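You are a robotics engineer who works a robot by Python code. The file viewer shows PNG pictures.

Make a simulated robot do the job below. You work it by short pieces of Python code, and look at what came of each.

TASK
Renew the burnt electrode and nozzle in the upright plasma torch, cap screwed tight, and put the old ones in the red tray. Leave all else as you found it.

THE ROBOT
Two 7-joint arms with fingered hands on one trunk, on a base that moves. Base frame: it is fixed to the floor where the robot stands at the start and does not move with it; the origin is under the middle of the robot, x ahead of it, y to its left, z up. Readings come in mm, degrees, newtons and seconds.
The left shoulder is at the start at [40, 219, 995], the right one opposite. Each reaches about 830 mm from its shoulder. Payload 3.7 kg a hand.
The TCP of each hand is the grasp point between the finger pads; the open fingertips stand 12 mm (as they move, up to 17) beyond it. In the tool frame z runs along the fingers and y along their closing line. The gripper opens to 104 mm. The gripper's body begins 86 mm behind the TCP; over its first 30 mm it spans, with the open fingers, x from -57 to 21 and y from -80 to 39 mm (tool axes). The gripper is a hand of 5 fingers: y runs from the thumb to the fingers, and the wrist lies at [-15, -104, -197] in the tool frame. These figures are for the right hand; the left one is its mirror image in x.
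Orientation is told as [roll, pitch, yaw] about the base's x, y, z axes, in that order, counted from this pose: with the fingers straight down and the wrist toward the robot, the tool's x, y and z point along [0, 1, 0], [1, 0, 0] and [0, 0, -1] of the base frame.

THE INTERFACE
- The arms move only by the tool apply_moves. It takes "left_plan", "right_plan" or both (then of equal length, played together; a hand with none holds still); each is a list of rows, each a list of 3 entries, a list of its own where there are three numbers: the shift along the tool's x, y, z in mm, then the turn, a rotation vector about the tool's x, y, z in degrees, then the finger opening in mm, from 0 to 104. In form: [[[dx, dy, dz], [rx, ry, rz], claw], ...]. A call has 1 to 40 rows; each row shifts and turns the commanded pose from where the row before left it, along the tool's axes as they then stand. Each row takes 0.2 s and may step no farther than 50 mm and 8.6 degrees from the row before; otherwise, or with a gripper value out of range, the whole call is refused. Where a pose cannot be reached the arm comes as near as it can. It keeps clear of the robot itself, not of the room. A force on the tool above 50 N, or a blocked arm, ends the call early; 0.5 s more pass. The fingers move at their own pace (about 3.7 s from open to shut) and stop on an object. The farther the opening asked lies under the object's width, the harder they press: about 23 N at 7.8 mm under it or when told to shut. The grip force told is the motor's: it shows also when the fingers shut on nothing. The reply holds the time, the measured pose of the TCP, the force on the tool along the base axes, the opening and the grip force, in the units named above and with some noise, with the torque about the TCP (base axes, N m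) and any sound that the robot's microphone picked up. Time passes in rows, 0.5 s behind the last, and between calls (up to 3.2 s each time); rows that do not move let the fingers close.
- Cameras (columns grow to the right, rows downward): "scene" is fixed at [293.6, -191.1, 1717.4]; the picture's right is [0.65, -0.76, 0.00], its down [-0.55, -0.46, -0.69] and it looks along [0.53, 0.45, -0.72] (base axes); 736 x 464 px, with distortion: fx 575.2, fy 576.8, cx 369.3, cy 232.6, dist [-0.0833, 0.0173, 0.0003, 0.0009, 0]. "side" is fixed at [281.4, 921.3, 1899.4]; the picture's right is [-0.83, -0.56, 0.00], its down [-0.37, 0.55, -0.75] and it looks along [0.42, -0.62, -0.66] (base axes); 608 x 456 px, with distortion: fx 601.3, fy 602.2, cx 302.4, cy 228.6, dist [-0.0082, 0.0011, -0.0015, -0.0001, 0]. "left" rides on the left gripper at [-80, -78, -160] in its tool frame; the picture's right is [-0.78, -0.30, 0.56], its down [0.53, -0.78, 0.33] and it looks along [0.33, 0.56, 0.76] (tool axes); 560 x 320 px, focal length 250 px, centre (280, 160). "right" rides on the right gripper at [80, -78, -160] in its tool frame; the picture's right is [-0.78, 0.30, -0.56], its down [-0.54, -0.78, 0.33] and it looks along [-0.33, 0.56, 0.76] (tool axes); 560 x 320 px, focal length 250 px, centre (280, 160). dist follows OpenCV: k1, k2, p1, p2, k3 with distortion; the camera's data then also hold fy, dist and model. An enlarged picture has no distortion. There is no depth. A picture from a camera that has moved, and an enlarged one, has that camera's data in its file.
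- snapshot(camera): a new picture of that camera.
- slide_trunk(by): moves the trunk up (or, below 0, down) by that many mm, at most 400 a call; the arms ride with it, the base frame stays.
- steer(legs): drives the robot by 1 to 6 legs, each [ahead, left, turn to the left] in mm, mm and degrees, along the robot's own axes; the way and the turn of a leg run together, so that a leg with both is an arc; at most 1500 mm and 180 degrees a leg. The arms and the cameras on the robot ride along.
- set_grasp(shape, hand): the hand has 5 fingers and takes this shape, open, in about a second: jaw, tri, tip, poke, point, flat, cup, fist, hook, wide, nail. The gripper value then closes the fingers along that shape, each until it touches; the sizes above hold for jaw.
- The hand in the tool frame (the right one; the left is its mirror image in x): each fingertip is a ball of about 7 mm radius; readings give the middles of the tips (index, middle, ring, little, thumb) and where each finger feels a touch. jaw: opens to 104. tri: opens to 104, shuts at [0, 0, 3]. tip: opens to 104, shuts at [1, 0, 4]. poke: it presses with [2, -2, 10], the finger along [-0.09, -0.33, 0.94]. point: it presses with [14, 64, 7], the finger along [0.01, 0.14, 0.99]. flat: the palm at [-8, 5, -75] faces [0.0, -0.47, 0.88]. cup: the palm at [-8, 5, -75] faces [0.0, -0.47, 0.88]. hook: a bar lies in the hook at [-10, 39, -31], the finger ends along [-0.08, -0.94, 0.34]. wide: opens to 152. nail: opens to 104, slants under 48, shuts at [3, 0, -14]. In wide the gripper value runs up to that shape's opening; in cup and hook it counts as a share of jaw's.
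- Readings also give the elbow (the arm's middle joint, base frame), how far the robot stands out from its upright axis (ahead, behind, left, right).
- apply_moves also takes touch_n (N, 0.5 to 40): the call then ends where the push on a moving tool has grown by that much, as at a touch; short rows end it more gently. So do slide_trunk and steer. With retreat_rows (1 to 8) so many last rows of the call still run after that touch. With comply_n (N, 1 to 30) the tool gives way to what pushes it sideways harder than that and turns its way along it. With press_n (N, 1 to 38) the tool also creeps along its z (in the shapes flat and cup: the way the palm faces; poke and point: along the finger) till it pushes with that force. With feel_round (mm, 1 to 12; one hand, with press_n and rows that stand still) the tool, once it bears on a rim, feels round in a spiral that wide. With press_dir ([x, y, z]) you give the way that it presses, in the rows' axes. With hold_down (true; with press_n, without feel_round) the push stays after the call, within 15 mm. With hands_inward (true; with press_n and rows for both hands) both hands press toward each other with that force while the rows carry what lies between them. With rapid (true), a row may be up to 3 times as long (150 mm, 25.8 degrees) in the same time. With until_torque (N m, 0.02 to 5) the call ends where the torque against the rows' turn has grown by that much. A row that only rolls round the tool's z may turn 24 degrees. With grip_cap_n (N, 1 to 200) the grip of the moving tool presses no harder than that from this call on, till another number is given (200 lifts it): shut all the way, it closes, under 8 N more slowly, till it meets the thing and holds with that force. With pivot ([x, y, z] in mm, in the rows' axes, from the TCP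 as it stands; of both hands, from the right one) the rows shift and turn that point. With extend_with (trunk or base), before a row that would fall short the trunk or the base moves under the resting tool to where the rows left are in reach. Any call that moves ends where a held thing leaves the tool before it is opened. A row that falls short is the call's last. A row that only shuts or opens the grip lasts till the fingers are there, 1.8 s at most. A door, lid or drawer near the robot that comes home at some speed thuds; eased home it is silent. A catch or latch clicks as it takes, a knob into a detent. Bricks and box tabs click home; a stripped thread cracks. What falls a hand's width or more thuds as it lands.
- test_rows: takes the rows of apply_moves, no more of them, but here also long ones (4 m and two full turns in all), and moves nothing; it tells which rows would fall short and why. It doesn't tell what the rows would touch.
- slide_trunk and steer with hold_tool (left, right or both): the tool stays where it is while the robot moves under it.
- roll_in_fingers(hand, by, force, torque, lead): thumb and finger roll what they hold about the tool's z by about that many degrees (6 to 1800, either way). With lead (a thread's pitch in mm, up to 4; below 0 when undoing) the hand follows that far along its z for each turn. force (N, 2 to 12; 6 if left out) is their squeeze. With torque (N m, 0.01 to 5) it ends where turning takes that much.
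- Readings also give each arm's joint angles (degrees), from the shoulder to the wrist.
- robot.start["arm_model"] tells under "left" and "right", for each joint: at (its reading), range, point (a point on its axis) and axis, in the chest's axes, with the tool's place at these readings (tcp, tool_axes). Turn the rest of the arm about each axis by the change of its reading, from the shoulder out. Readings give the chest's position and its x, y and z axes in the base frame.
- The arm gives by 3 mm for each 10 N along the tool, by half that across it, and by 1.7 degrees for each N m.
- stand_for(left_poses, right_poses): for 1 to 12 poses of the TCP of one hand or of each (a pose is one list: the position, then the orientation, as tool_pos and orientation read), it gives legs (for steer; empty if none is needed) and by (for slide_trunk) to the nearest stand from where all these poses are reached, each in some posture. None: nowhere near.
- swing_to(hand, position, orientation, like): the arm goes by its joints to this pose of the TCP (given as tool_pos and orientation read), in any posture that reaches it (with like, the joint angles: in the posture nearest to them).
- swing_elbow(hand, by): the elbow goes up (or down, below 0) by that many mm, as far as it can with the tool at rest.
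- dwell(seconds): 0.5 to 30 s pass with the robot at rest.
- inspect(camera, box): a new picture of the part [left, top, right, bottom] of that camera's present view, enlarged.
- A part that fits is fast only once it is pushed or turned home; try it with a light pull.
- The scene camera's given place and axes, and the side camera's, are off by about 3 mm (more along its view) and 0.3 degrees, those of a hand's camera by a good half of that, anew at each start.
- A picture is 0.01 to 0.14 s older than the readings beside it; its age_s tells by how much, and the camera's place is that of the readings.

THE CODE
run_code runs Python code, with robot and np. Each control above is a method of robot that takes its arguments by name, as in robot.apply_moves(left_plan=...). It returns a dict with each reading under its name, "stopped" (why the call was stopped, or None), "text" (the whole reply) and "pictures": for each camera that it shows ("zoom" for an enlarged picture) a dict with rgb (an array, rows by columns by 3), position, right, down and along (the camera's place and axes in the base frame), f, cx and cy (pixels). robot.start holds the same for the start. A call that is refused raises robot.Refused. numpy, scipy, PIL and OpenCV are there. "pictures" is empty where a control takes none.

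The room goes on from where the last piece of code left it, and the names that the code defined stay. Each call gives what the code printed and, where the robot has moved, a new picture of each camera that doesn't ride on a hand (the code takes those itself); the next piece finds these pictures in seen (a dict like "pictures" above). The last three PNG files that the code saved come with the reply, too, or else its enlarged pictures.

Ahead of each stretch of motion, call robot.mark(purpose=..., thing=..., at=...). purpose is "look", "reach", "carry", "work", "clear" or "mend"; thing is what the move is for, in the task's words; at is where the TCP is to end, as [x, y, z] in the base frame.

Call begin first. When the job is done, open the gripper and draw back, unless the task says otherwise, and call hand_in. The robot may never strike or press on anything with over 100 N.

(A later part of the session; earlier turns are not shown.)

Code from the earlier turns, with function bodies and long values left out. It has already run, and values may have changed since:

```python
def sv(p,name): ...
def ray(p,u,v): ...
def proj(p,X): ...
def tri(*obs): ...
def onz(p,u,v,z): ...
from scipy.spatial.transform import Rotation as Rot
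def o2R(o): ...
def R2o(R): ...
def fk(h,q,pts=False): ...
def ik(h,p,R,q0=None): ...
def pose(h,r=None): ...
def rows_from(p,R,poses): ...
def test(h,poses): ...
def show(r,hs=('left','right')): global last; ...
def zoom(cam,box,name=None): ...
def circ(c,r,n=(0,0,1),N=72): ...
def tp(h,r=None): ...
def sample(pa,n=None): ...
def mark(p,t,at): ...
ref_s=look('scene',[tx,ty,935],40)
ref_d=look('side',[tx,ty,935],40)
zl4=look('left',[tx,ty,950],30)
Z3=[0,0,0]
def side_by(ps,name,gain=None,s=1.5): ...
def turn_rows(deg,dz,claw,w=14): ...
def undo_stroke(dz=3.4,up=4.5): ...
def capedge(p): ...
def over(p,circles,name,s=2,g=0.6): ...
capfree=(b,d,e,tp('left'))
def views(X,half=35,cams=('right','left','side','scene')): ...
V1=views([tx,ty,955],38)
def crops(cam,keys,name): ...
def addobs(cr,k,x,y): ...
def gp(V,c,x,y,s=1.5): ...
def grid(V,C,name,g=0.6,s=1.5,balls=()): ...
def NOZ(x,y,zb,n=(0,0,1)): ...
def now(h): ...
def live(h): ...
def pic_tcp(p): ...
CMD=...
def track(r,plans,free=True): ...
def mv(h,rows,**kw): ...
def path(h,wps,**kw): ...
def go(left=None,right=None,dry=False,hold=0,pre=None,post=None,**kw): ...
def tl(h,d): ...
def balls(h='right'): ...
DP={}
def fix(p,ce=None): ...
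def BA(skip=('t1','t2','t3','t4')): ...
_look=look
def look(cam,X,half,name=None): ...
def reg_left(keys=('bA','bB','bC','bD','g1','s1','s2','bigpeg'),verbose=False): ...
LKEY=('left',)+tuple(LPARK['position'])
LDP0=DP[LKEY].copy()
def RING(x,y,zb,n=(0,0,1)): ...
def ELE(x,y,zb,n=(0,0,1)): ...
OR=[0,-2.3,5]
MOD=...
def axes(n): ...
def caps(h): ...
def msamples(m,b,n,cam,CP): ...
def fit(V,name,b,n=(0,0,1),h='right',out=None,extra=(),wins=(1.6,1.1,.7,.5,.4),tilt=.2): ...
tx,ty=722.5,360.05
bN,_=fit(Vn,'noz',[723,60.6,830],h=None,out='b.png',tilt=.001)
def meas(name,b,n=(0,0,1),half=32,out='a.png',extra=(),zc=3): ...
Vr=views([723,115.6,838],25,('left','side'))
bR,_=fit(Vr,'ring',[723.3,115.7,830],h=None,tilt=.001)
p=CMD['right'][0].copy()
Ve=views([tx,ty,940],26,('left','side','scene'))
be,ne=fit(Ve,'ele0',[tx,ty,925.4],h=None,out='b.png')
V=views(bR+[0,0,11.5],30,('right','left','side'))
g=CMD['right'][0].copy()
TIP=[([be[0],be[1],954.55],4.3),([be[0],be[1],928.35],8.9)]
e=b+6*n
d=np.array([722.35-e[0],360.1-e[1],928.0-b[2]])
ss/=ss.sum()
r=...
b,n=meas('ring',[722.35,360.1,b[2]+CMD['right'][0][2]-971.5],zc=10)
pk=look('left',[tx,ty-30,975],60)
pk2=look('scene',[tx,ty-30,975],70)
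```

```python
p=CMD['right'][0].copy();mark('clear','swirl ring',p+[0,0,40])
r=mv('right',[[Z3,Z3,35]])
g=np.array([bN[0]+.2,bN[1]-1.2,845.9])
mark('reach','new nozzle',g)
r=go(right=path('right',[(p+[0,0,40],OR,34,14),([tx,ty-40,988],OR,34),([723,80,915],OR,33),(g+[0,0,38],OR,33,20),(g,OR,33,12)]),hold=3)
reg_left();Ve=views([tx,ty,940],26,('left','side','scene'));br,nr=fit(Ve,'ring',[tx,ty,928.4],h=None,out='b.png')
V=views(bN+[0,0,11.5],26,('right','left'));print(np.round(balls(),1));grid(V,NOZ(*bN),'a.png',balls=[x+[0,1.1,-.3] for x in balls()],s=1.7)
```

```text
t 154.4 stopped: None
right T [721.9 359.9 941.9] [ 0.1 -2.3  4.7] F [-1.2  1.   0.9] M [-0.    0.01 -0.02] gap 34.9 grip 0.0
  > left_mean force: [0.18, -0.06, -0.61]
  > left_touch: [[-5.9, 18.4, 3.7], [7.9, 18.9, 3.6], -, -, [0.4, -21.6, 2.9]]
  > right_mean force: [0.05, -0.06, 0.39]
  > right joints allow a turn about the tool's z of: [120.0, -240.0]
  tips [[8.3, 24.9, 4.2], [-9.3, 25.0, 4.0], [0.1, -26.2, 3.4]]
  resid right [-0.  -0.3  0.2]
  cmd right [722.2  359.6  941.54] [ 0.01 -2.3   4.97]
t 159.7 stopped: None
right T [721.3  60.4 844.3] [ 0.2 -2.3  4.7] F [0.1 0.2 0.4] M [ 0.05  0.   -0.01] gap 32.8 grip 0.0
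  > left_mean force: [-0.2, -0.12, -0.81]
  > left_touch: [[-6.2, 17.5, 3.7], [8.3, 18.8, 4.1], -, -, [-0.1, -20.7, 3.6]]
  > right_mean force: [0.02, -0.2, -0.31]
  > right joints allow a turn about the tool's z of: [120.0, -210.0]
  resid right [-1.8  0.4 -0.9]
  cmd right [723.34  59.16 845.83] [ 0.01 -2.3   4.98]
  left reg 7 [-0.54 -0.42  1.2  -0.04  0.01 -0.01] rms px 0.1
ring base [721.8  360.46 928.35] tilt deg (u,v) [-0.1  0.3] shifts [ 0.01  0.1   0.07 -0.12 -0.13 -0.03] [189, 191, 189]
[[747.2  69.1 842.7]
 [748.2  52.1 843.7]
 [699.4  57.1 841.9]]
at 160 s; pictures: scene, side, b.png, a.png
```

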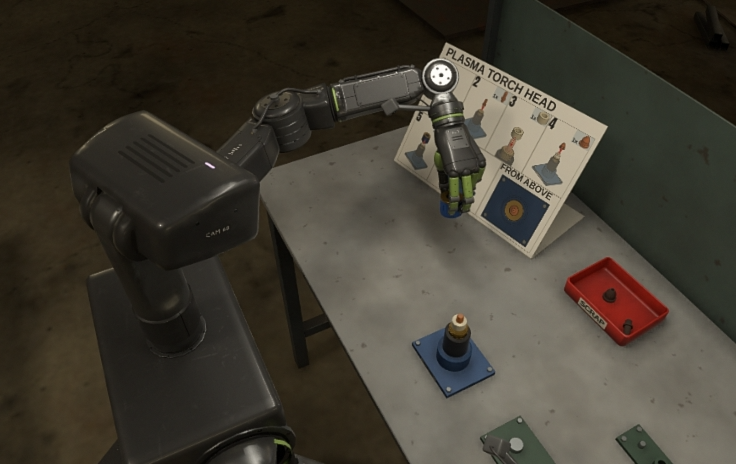

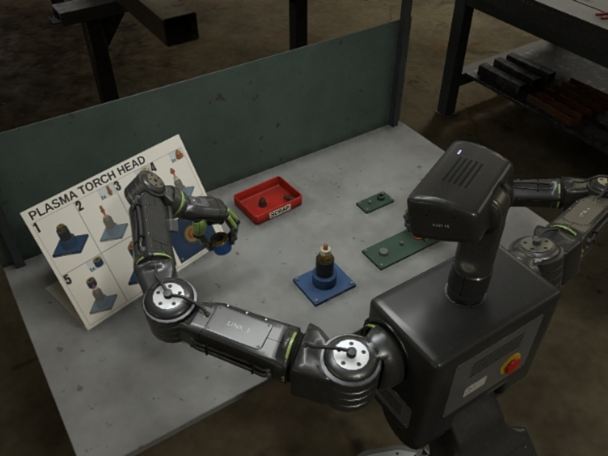

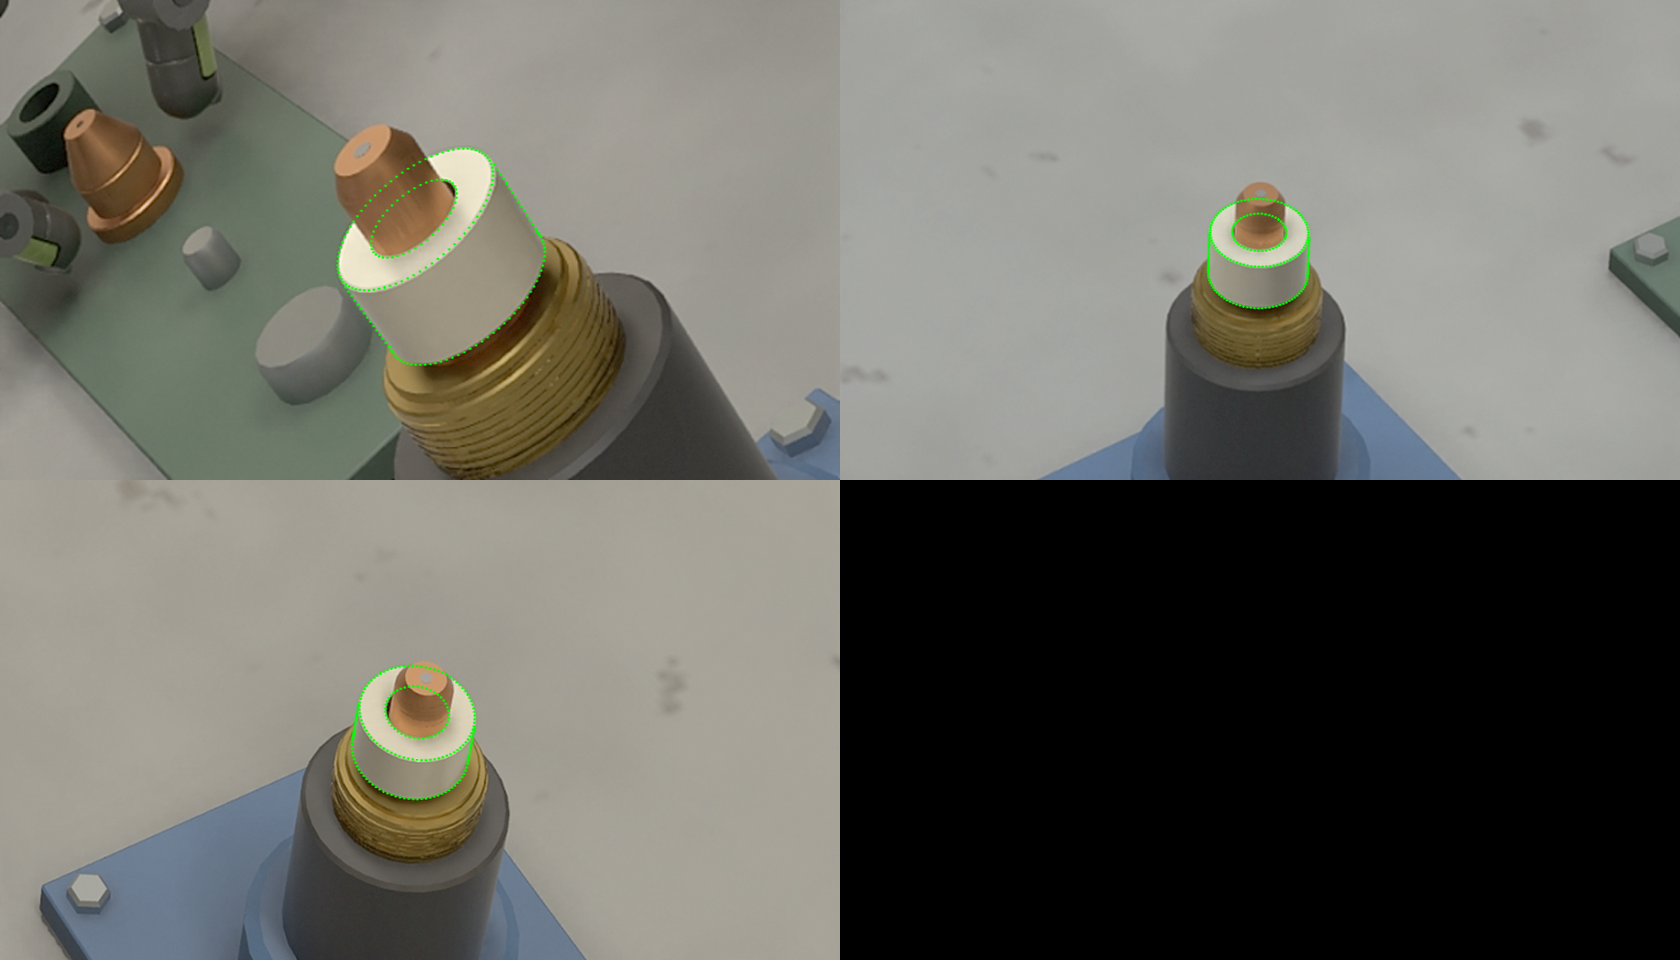

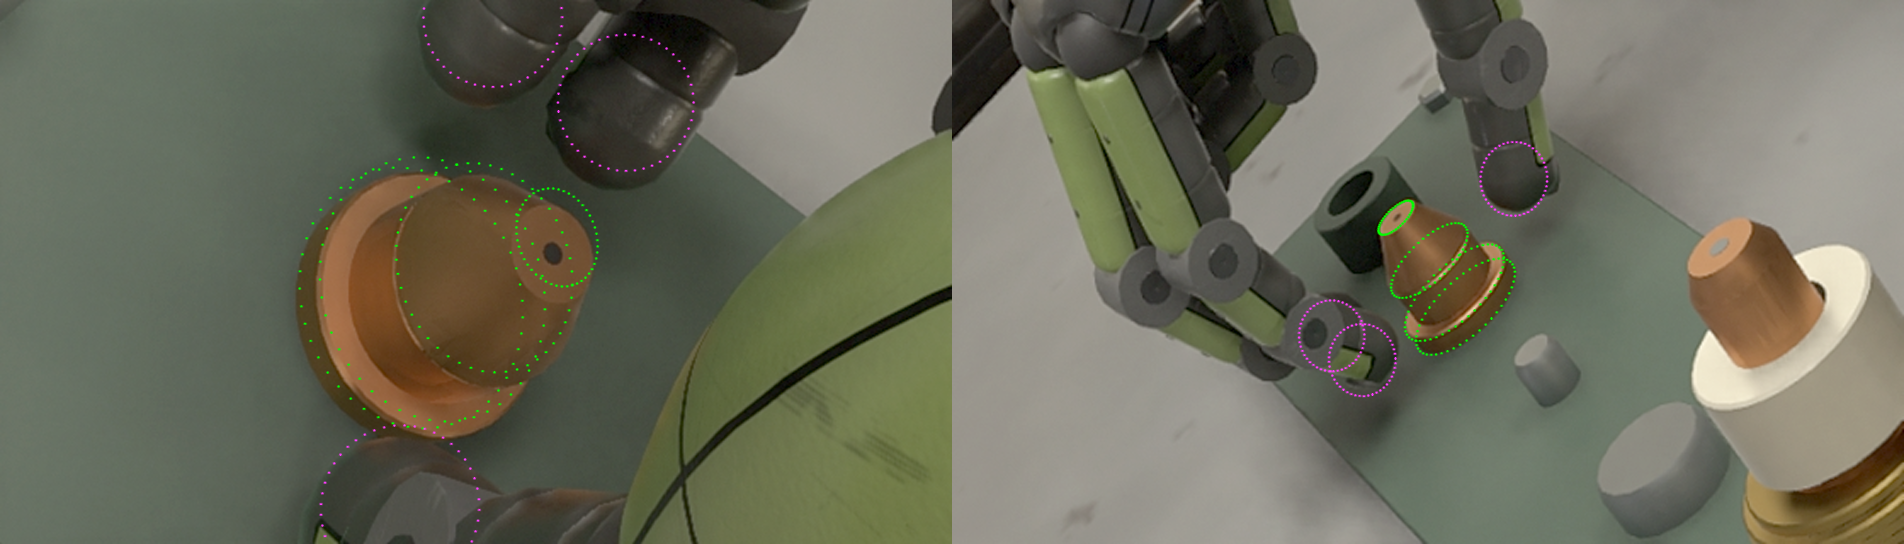

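```python
mark('reach','new nozzle',g+[0,0,-.7])
r=mv('right',[[tl('right',[0,0,-.7]),Z3,0],[Z3,Z3,0],[Z3,Z3,0]],grip_cap_n=6)
V=views(bN+[0,0,11.5],26,('right','left'));print(np.round(balls(),1));b,n=fit(V,'noz',bN,out='a.png')
```

```text
t 161.8 stopped: None
right T [721.3  60.4 844. ] [ 0.2 -2.3  4.7] F [ 0.4  0.4 -0.6] M [0.01 0.01 0.02] gap 14.5 grip 5.0
  > left_mean force: [-0.08, -0.23, -0.58]
  > left_touch: [[-7.1, 17.7, 4.4], [8.7, 19.2, 4.2], -, -, [-0.2, -21.9, 3.0]]
  > right_mean force: [-0.12, -0.32, -0.02]
  > right_touch: [[6.0, 9.2, 2.5], [-6.7, 10.6, 3.5], -, -, [0.2, -8.4, 2.4]]
  > right joints allow a turn about the tool's z of: [120.0, -210.0]
  tips [[9.0, 13.6, 3.4], [-8.7, 14.8, 3.0], [0.1, -13.6, 3.2]]
  resid right [-1.7  0.4 -0.4]
  cmd right [723.22  59.19 845.1 ] [ 0.03 -2.3   4.96]
[[736.1  69.3 842.3]
 [738.8  51.8 842.7]
 [709.8  58.1 841.4]]
noz base [724.25  60.18 830.23] tilt deg (u,v) [-1.4  0.3] shifts [-0.04  1.47 -0.02  0.04] [136, 145]
at 162 s; pictures: scene, side, a.png
```

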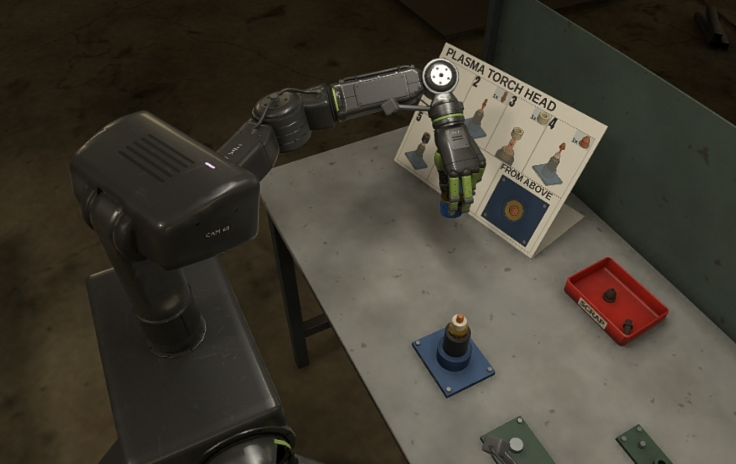

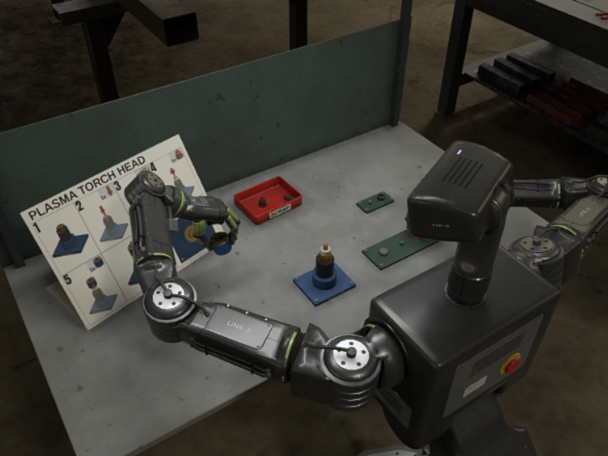

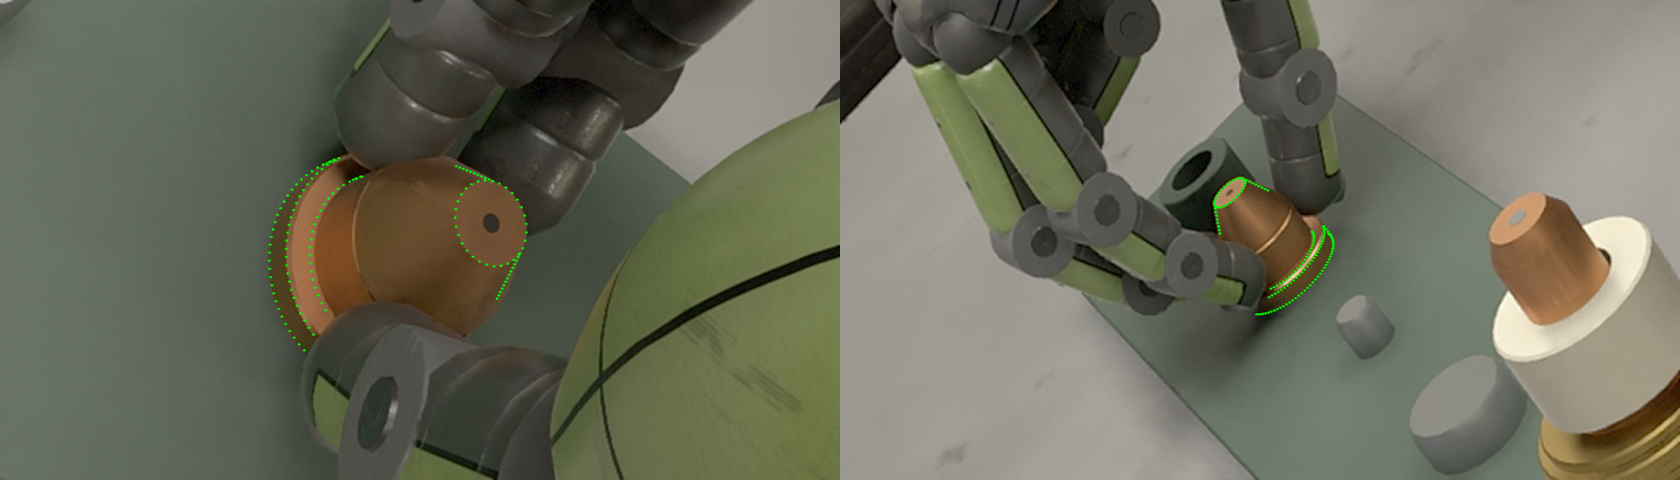

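```python
g=CMD['right'][0].copy()
mark('carry','new nozzle',[721.3,359.4,957])
r=go(right=path('right',[(g+[-.5,0,18],OR,0,6),(g+[0,3,48],OR,0,18),([tx,ty-60,995],OR,0),([721.3,359.4,993],OR,0,22),([721.3,359.4,974.5],OR,0,9)]),hold=3)
TIP=[([be[0],be[1],954.55],4.3),([br[0],br[1],942.3],11.8)]
b,n=meas('noz',[722.3,360,959.5],extra=TIP,zc=2)
```

```text
t 167.4 stopped: None
right T [720.  359.7 975.1] [-0.  -2.2  5.1] F [ 0.4 -0.5 -0.7] M [-0.01 -0.01  0.  ] gap 13.7 grip 5.9
  > left_mean force: [-0.12, -0.11, -0.56]
  > left_touch: [[-7.8, 17.5, 3.9], [7.9, 19.5, 3.5], -, -, [0.5, -21.5, 3.2]]
  > right_mean force: [0.06, 0.03, -0.53]
  > right_touch: [[6.1, 8.8, 3.0], [-5.9, 10.0, 2.6], -, -, [0.4, -8.9, 2.9]]
  > right joints allow a turn about the tool's z of: [120.0, -230.0]
  resid right [-0.  -0.5  0.6]
  cmd right [721.29 359.36 974.55] [ 0.   -2.29  5.01]
  left reg 8 [-0.08  0.68  0.26  0.01 -0.03 -0.01] rms px 0.19
noz base [723.31 358.65 959.63] tilt deg (u,v) [-2.   0.8] shifts [-0.02 -0.19  0.13  0.07  0.03 -0.14] [125, 126, 113]
at 167 s; pictures: scene, side, a.png
```

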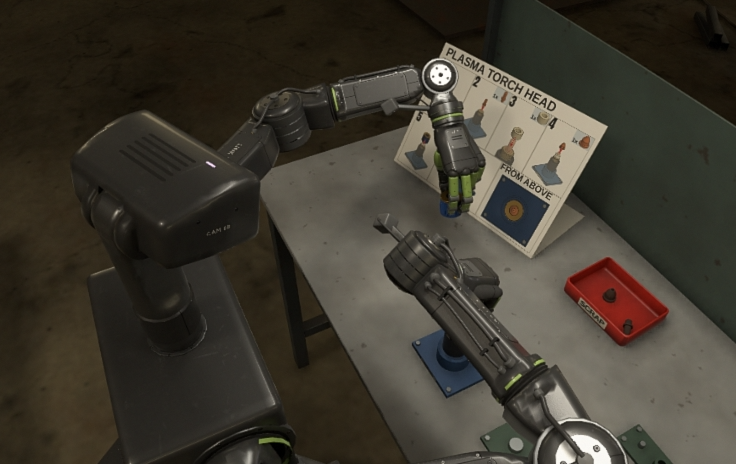

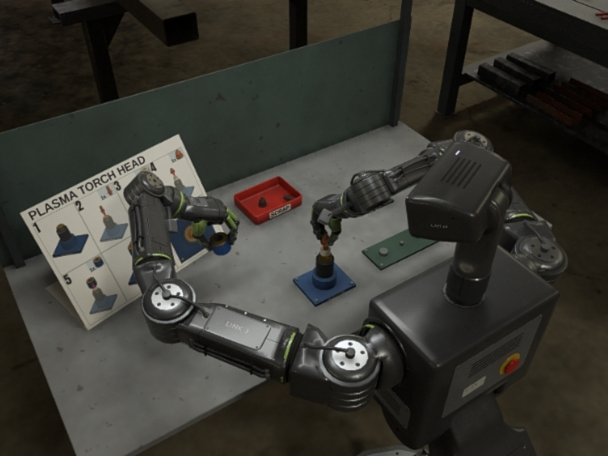

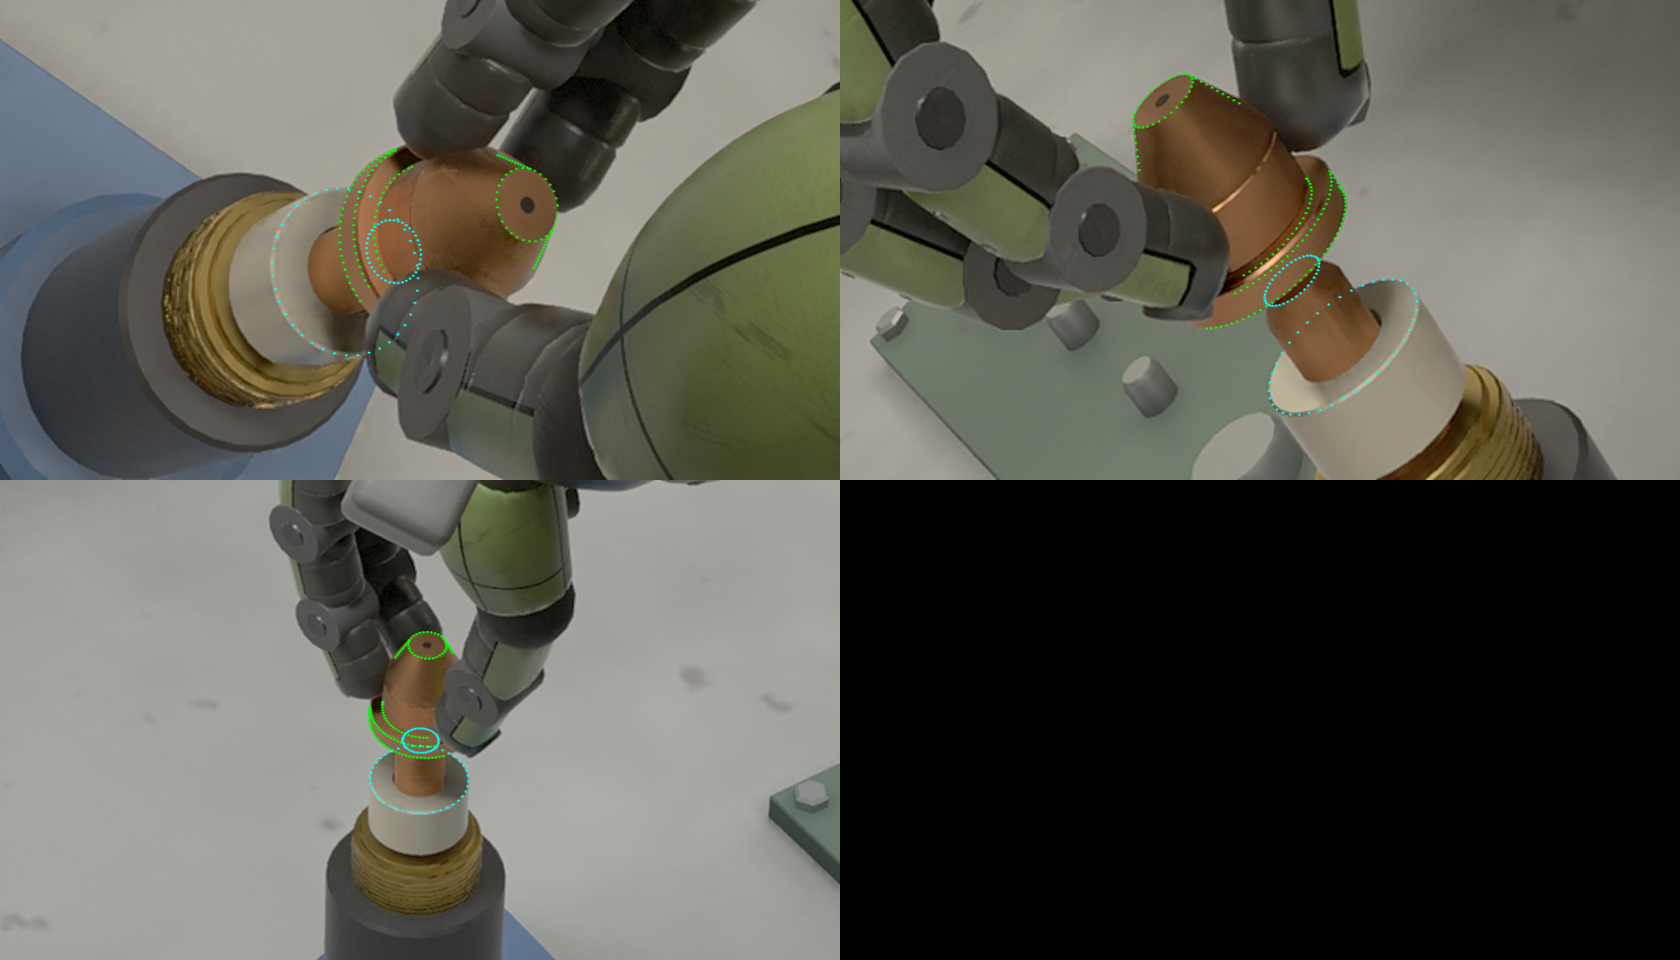

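```python
def place_pose(h,b,n,tgt):
    p,R,_=CMD[h];ax=np.cross(n,[0,0,1]);D=Rot.from_rotvec(ax/np.linalg.norm(ax)*np.arccos(n[2])).as_matrix();return np.array(tgt)-D@(b-p),D@R
p1,R1=place_pose('right',b,n,[722.4,360.0,956.6])
mark('carry','new nozzle',p1+[0,0,-14.8])
r=go(right=path('right',[(p1,R1,0,1.8),(p1+[0,0,-14.8],R1,0,2.8)],k=1),hold=2,touch_n=3)
b,n=meas('noz',[722.4,360,942.5],extra=TIP,zc=10)
```

```text
t 169.7 stopped: None
right T [720.8 362.4 956.5] [ 0.9 -0.6  5.1] F [ 0.2 -0.2  3.7] M [-0.    0.01  0.  ] gap 13.2 grip 6.4
  > left_mean force: [0.69, 0.06, -0.23]
  > left_touch: [[-7.2, 17.9, 3.7], [7.4, 19.1, 4.6], -, -, [-0.1, -20.6, 3.2]]
  > right_mean force: [0.02, -0.55, 2.21]
  > right_touch: [[5.6, 9.3, 2.9], [-6.2, 10.0, 2.5], -, -, [-0.1, -8.4, 2.2]]
  > right joints allow a turn about the tool's z of: [130.0, -230.0]
  resid right [0.6 1.1 0.7]
  cmd right [720.94 360.58 956.84] [ 0.96 -0.38  4.99]
  left reg 8 [-0.03  0.59  0.11  0.   -0.03 -0.  ] rms px 0.57
noz base [722.33 361.12 942.67] tilt deg (u,v) [-0.5  0.7] shifts [ 0.49 -0.72  0.11  0.06  0.04 -0.1 ] [127, 128, 115]
at 170 s; pictures: scene, side, a.png
```

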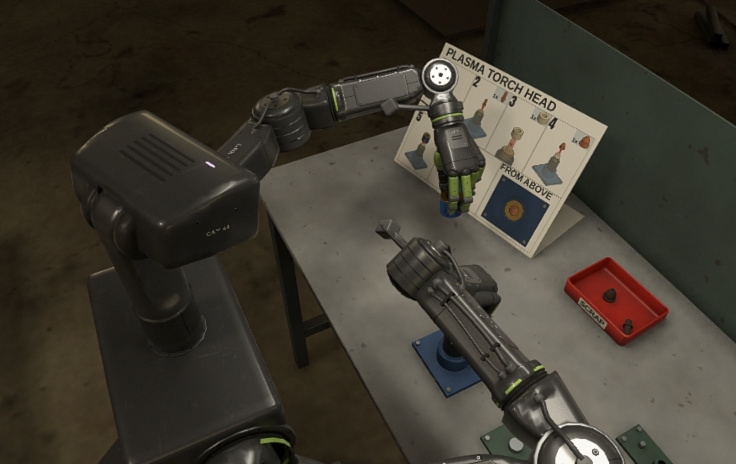

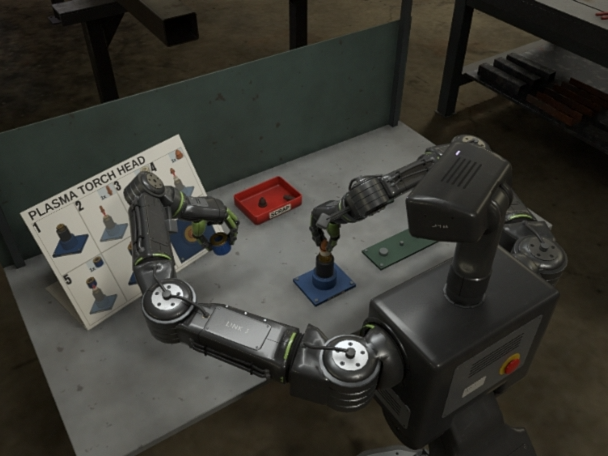

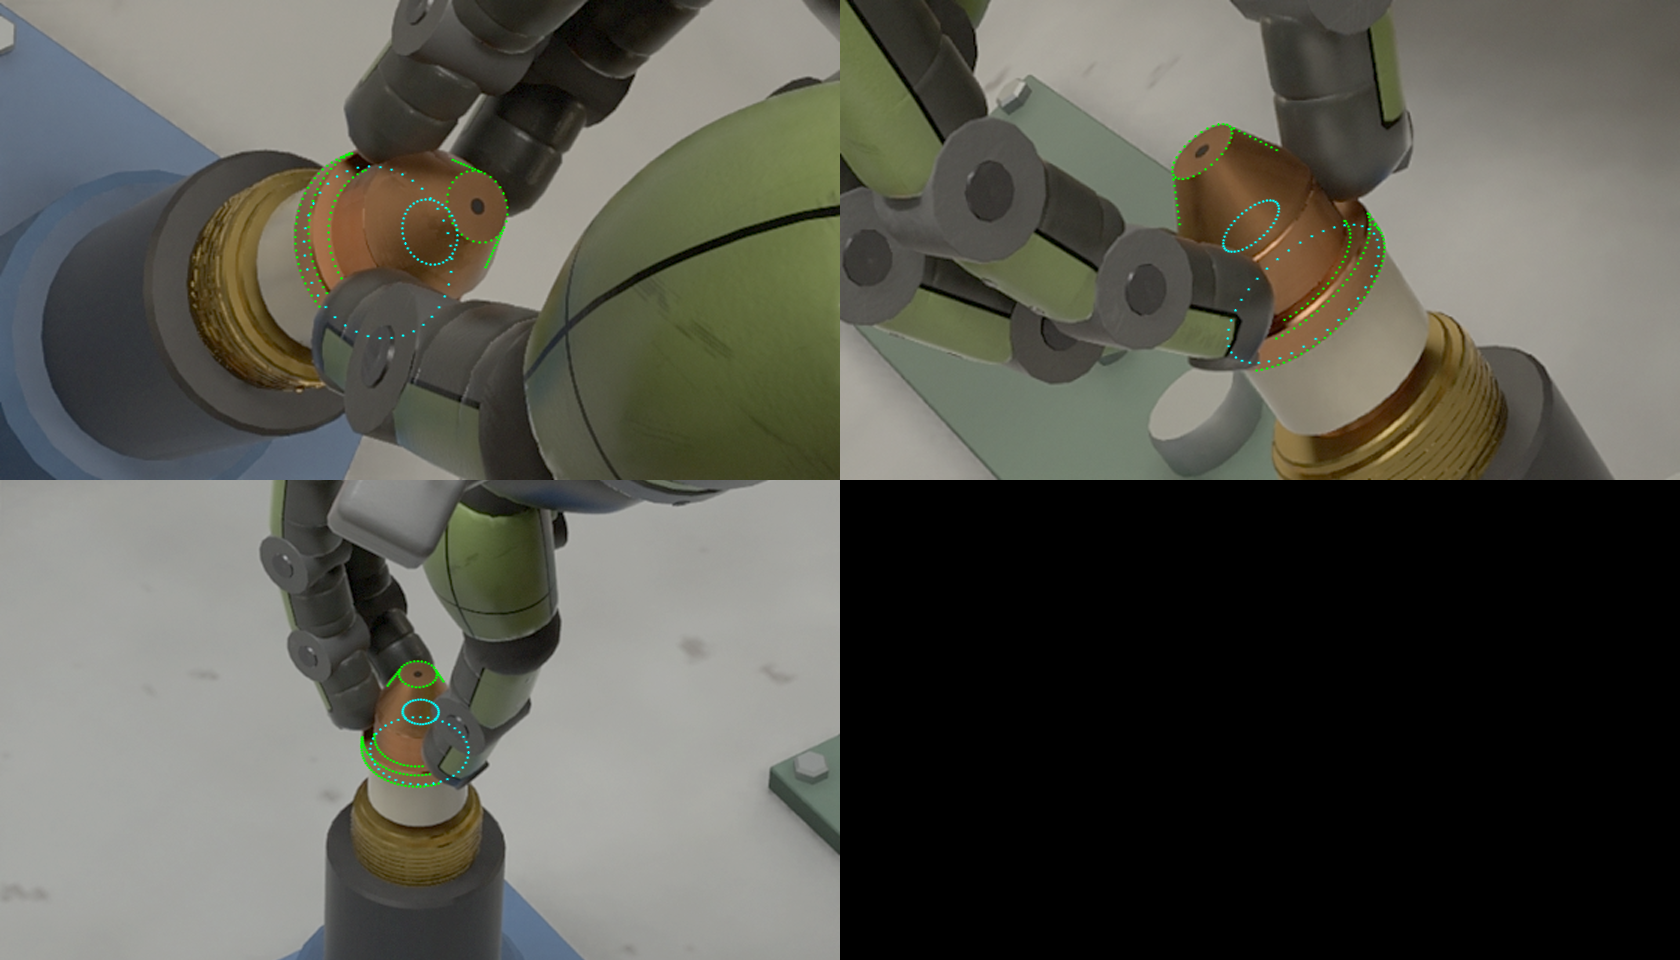

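```python
p=CMD['right'][0].copy();mark('carry','new nozzle',p+[0.1,-.9,.5])
r=mv('right',[[tl('right',[.1,-.9,.5]),Z3,0]])
mark('clear','new nozzle',[720,70,1010])
r=mv('right',[[Z3,Z3,33]]);p=CMD['right'][0].copy()
r=go(right=path('right',[(p+[0,0,38],None,33,14),([tx,ty-50,1005],[0,-2,10],33),([720,70,1010],[0,-12,50],33)]))
reg_left();Ve=views([tx,ty,948],26,('left','side','scene','right'));bn,nn_=fit(Ve,'noz',[tx,ty,942.4],h=None,out='b.png')
grid({'a':capfree[0],'b':_look('left',CMD['left'][0],32)},[],'a.png')
```

```text
t 170.2 stopped: None
right T [720.7 361.9 956.8] [ 0.8 -0.5  5.2] F [0.5 0.1 1.4] M [-0.01  0.04  0.01] gap 13.2 grip 5.9
  > left_touch: [[-7.2, 18.2, 4.1], [8.1, 18.3, 4.3], -, -, [0.0, -20.6, 3.4]]
  > right_touch: [[6.5, 8.4, 2.9], [-6.0, 9.6, 3.1], -, -, [-0.5, -7.9, 2.7]]
  > right joints allow a turn about the tool's z of: [130.0, -230.0]
  tips [[7.9, 13.7, 3.4], [-8.3, 14.6, 3.1], [0.7, -13.9, 2.5]]
  resid right [ 0.   0.8 -0.5]
  cmd right [721.04 359.74 957.31] [ 0.95 -0.39  5.01]
t 171.5 stopped: None
right T [720.5 360.3 957.2] [ 0.8 -0.5  5.1] F [ 0.5 -0.4  0.2] M [0.03 0.02 0.01] gap 30.9 grip 0.1
  > left_mean force: [0.09, -0.2, -0.73]
  > left_touch: [[-7.3, 18.1, 3.9], [7.8, 18.7, 4.2], -, -, [0.3, -20.4, 2.6]]
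  > right_mean force: [-0.08, -0.1, 0.5]
  > right joints allow a turn about the tool's z of: [130.0, -230.0]
  tips [[7.9, 24.5, 4.0], [-7.7, 23.3, 4.2], [0.5, -25.0, 2.8]]
  resid right [ 0.  -0.2 -0.4]
  cmd right [721.04 359.73 957.28] [ 0.94 -0.4   5.02]
t 175.7 stopped: None
right T [ 720.1   69.6 1009.9] [ -0.1 -12.   49.7] F [-0.6  0.4 -0.9] M [0.01 0.02 0.  ] gap 30.9 grip 0.0
  > left_touch: [[-6.9, 18.0, 3.9], [9.1, 19.3, 3.7], -, -, [0.0, -20.7, 2.4]]
  > right joints allow a turn about the tool's z of: [190.0, -160.0]
  resid right [-0.1 -0.9 -0.1]
  cmd right [ 720.     69.94 1010.  ] [ -0.01 -12.    49.98]
  left reg 8 [-0.67 -0.6   1.23 -0.05  0.01  0.  ] rms px 0.09
noz base [722.33 361.19 942.95] tilt deg (u,v) [-0.3  0. ] shifts [ 0.13  0.08  0.11 -0.16 -0.05 -0.13 -0.54  2.03] [214, 243, 241, 205]
at 176 s; pictures: scene, side, b.png, a.png
```

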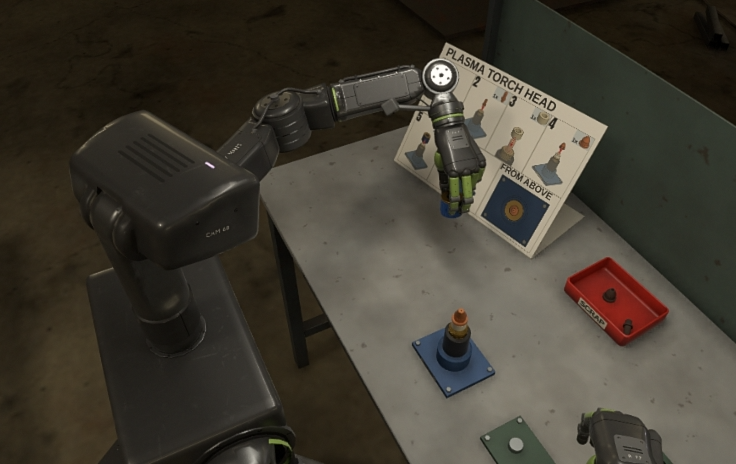

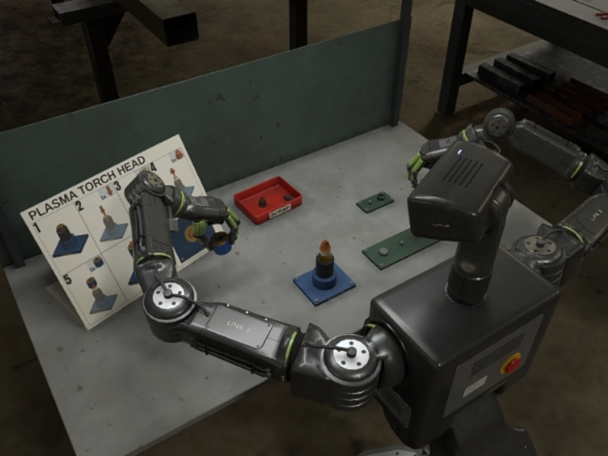

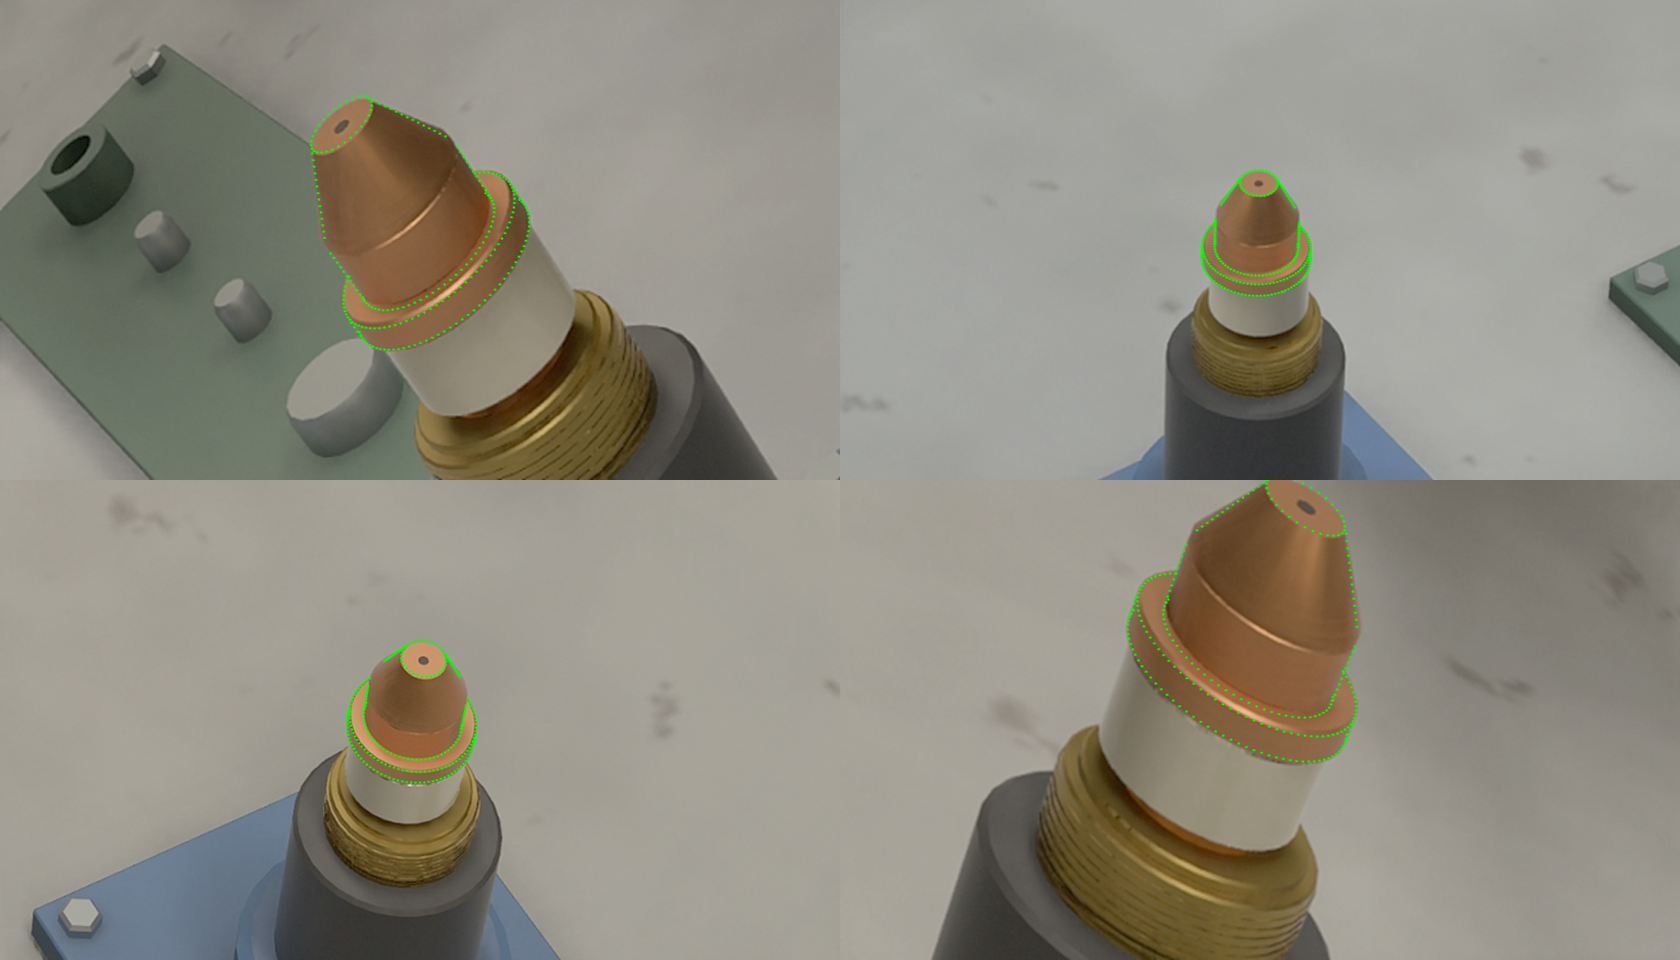

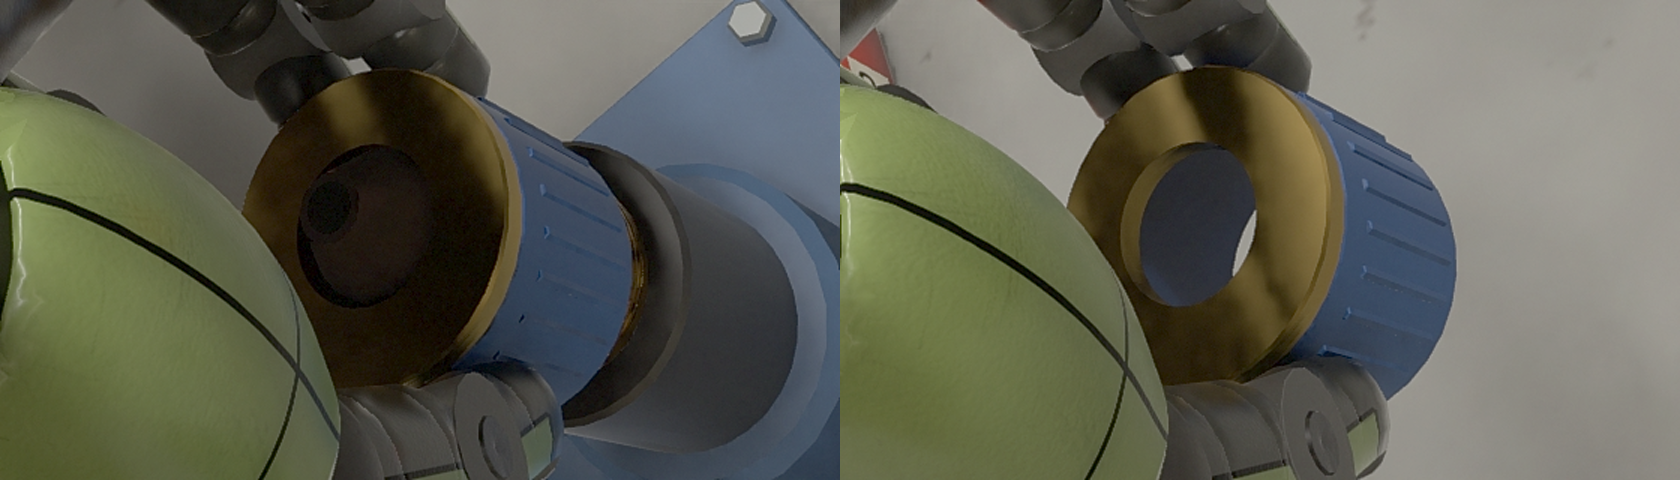

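```python
sv_=DP[LKEY].copy();DP[LKEY]=LDP0;fit(V1,'noz',[721.2,359.7,942.5],h=None);DP[LKEY]=sv_;fit(Ve,'ring',br,h=None)
LPARK=None
mark('carry','cap',[722.9,360.3,944])
r=go(left=path('left',[([790,500,1018],[0,0,-25],22),([724,366,1014],[0,0,72],22),([722.9,360.3,996],[0,0,80],22,8)],w=7.8),hold=3)
V=views([tx,ty,975],42,('left','right','side','scene'));b,n=fit(V,'cap',[tx,ty,975],h='left',out='a.png',extra=[([bn[0],bn[1],942.95],13)],wins=(2,1.4,1,.6,.4))
```

```text
noz base [721.23 359.49 943.01] tilt deg (u,v) [-0.3  0.2] shifts [ 0.13  0.32  0.09  0.01 -0.01 -0.09] [224, 234, 236]
ring base [721.89 360.15 928.54] tilt deg (u,v) [-1.6  2.1] shifts [-0.03  0.07 -0.01 -0.14 -0.17  0.08  0.2  -0.42] [131, 165, 145, 100]
t 182.8 stopped: None
left T [722.3 362.1 996.1] [-0.4  0.1 79.8] F [ 0.6  0.4 -0.4] M [-0.02  0.02  0.02] gap 30.5 grip 22.7
  > left_mean force: [-0.08, -0.03, -0.75]
  > left_touch: [[-5.8, 17.9, 3.8], [9.7, 19.0, 3.8], -, -, [0.7, -20.9, 2.4]]
  > right_mean force: [-0.06, 0.05, -0.2]
  > left joints allow a turn about the tool's z of: [310.0, -40.0]
  resid left [-0.6  1.6 -0.1]
  cmd left [722.85 360.41 995.99] [-0.03  0.01 79.99]
right out of view 175.24711384303475 -3.9591119133780808
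cap base [721.82 359.83 974.37] tilt deg (u,v) [-1.3  1.3] shifts [ 0.36 -0.33  0.1   0.06  0.08 -0.09] [184, 248, 145]
at 183 s; pictures: scene, side, a.png
```

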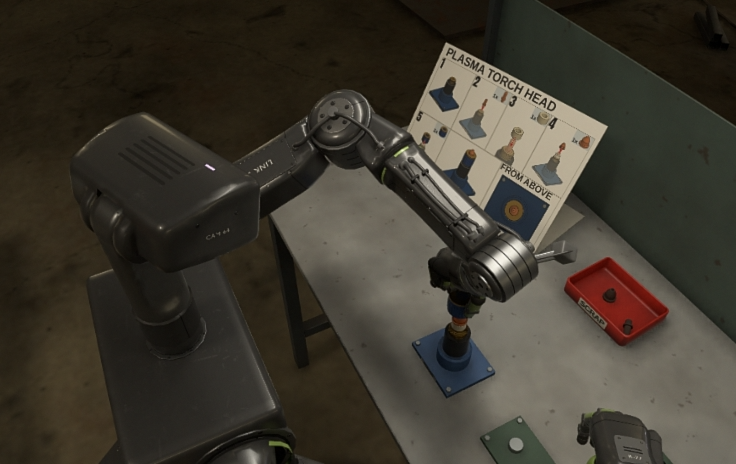

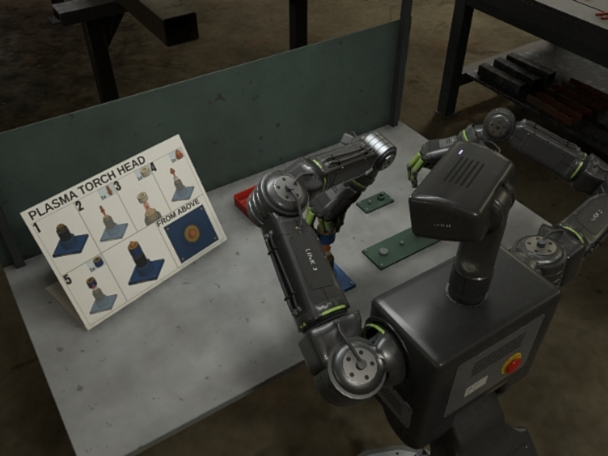

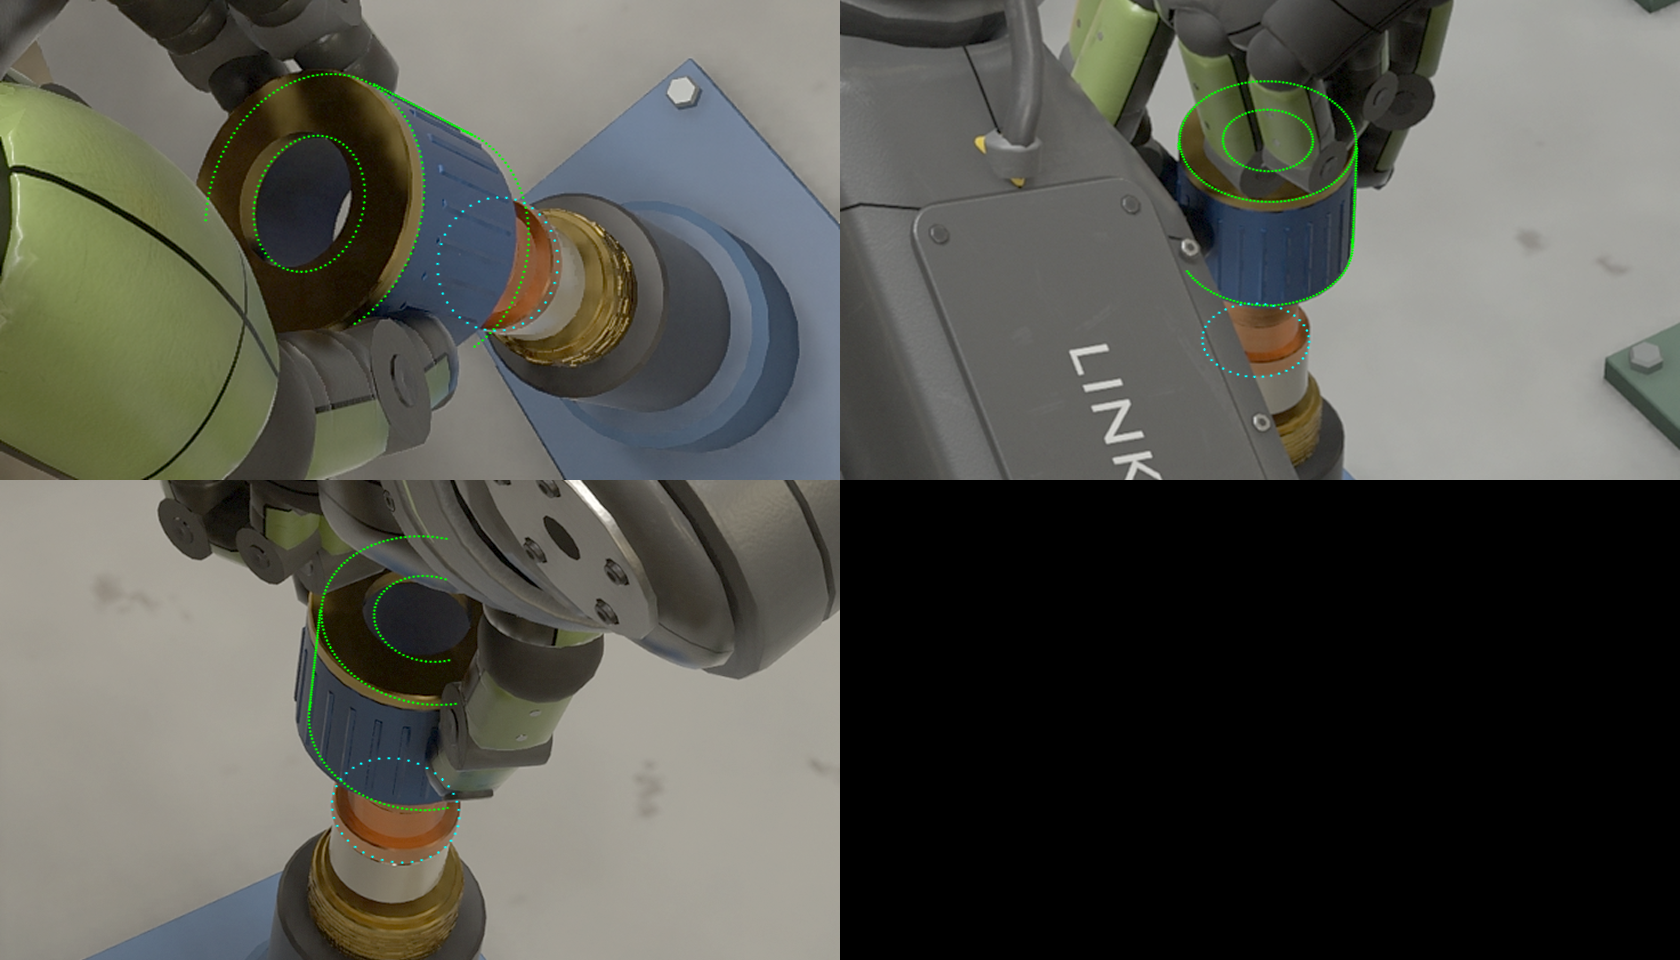

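```python
V['right']=look('right',[tx,ty,955],35)
b,n=fit(V,'cap',[721,362,974.5],h='left',out='a.png',extra=[([bn[0],bn[1],942.95],13)],wins=(1.5,1,.8,.6,.4))
b0,n0=fit({'a':ref_s,'b':ref_d,'left':zl4},'cap',[tx,ty,917.5],h=None,out='b.png',wins=(1,.8,.6,.4))
```

```text
cap base [719.34 361.32 976.46] tilt deg (u,v) [-0.7  0.8] shifts [ 1.53 -0.98 -0.37  2.73 -0.16  0.06 -0.12  0.09] [255, 57, 256, 213]
cap base [721.89 359.81 918.34] tilt deg (u,v) [0.8 0.4] shifts [-0.01  0.11 -0.18  0.24 -0.28 -0.  ] [333, 353, 335]
at 183 s; pictures: a.png, b.png
```

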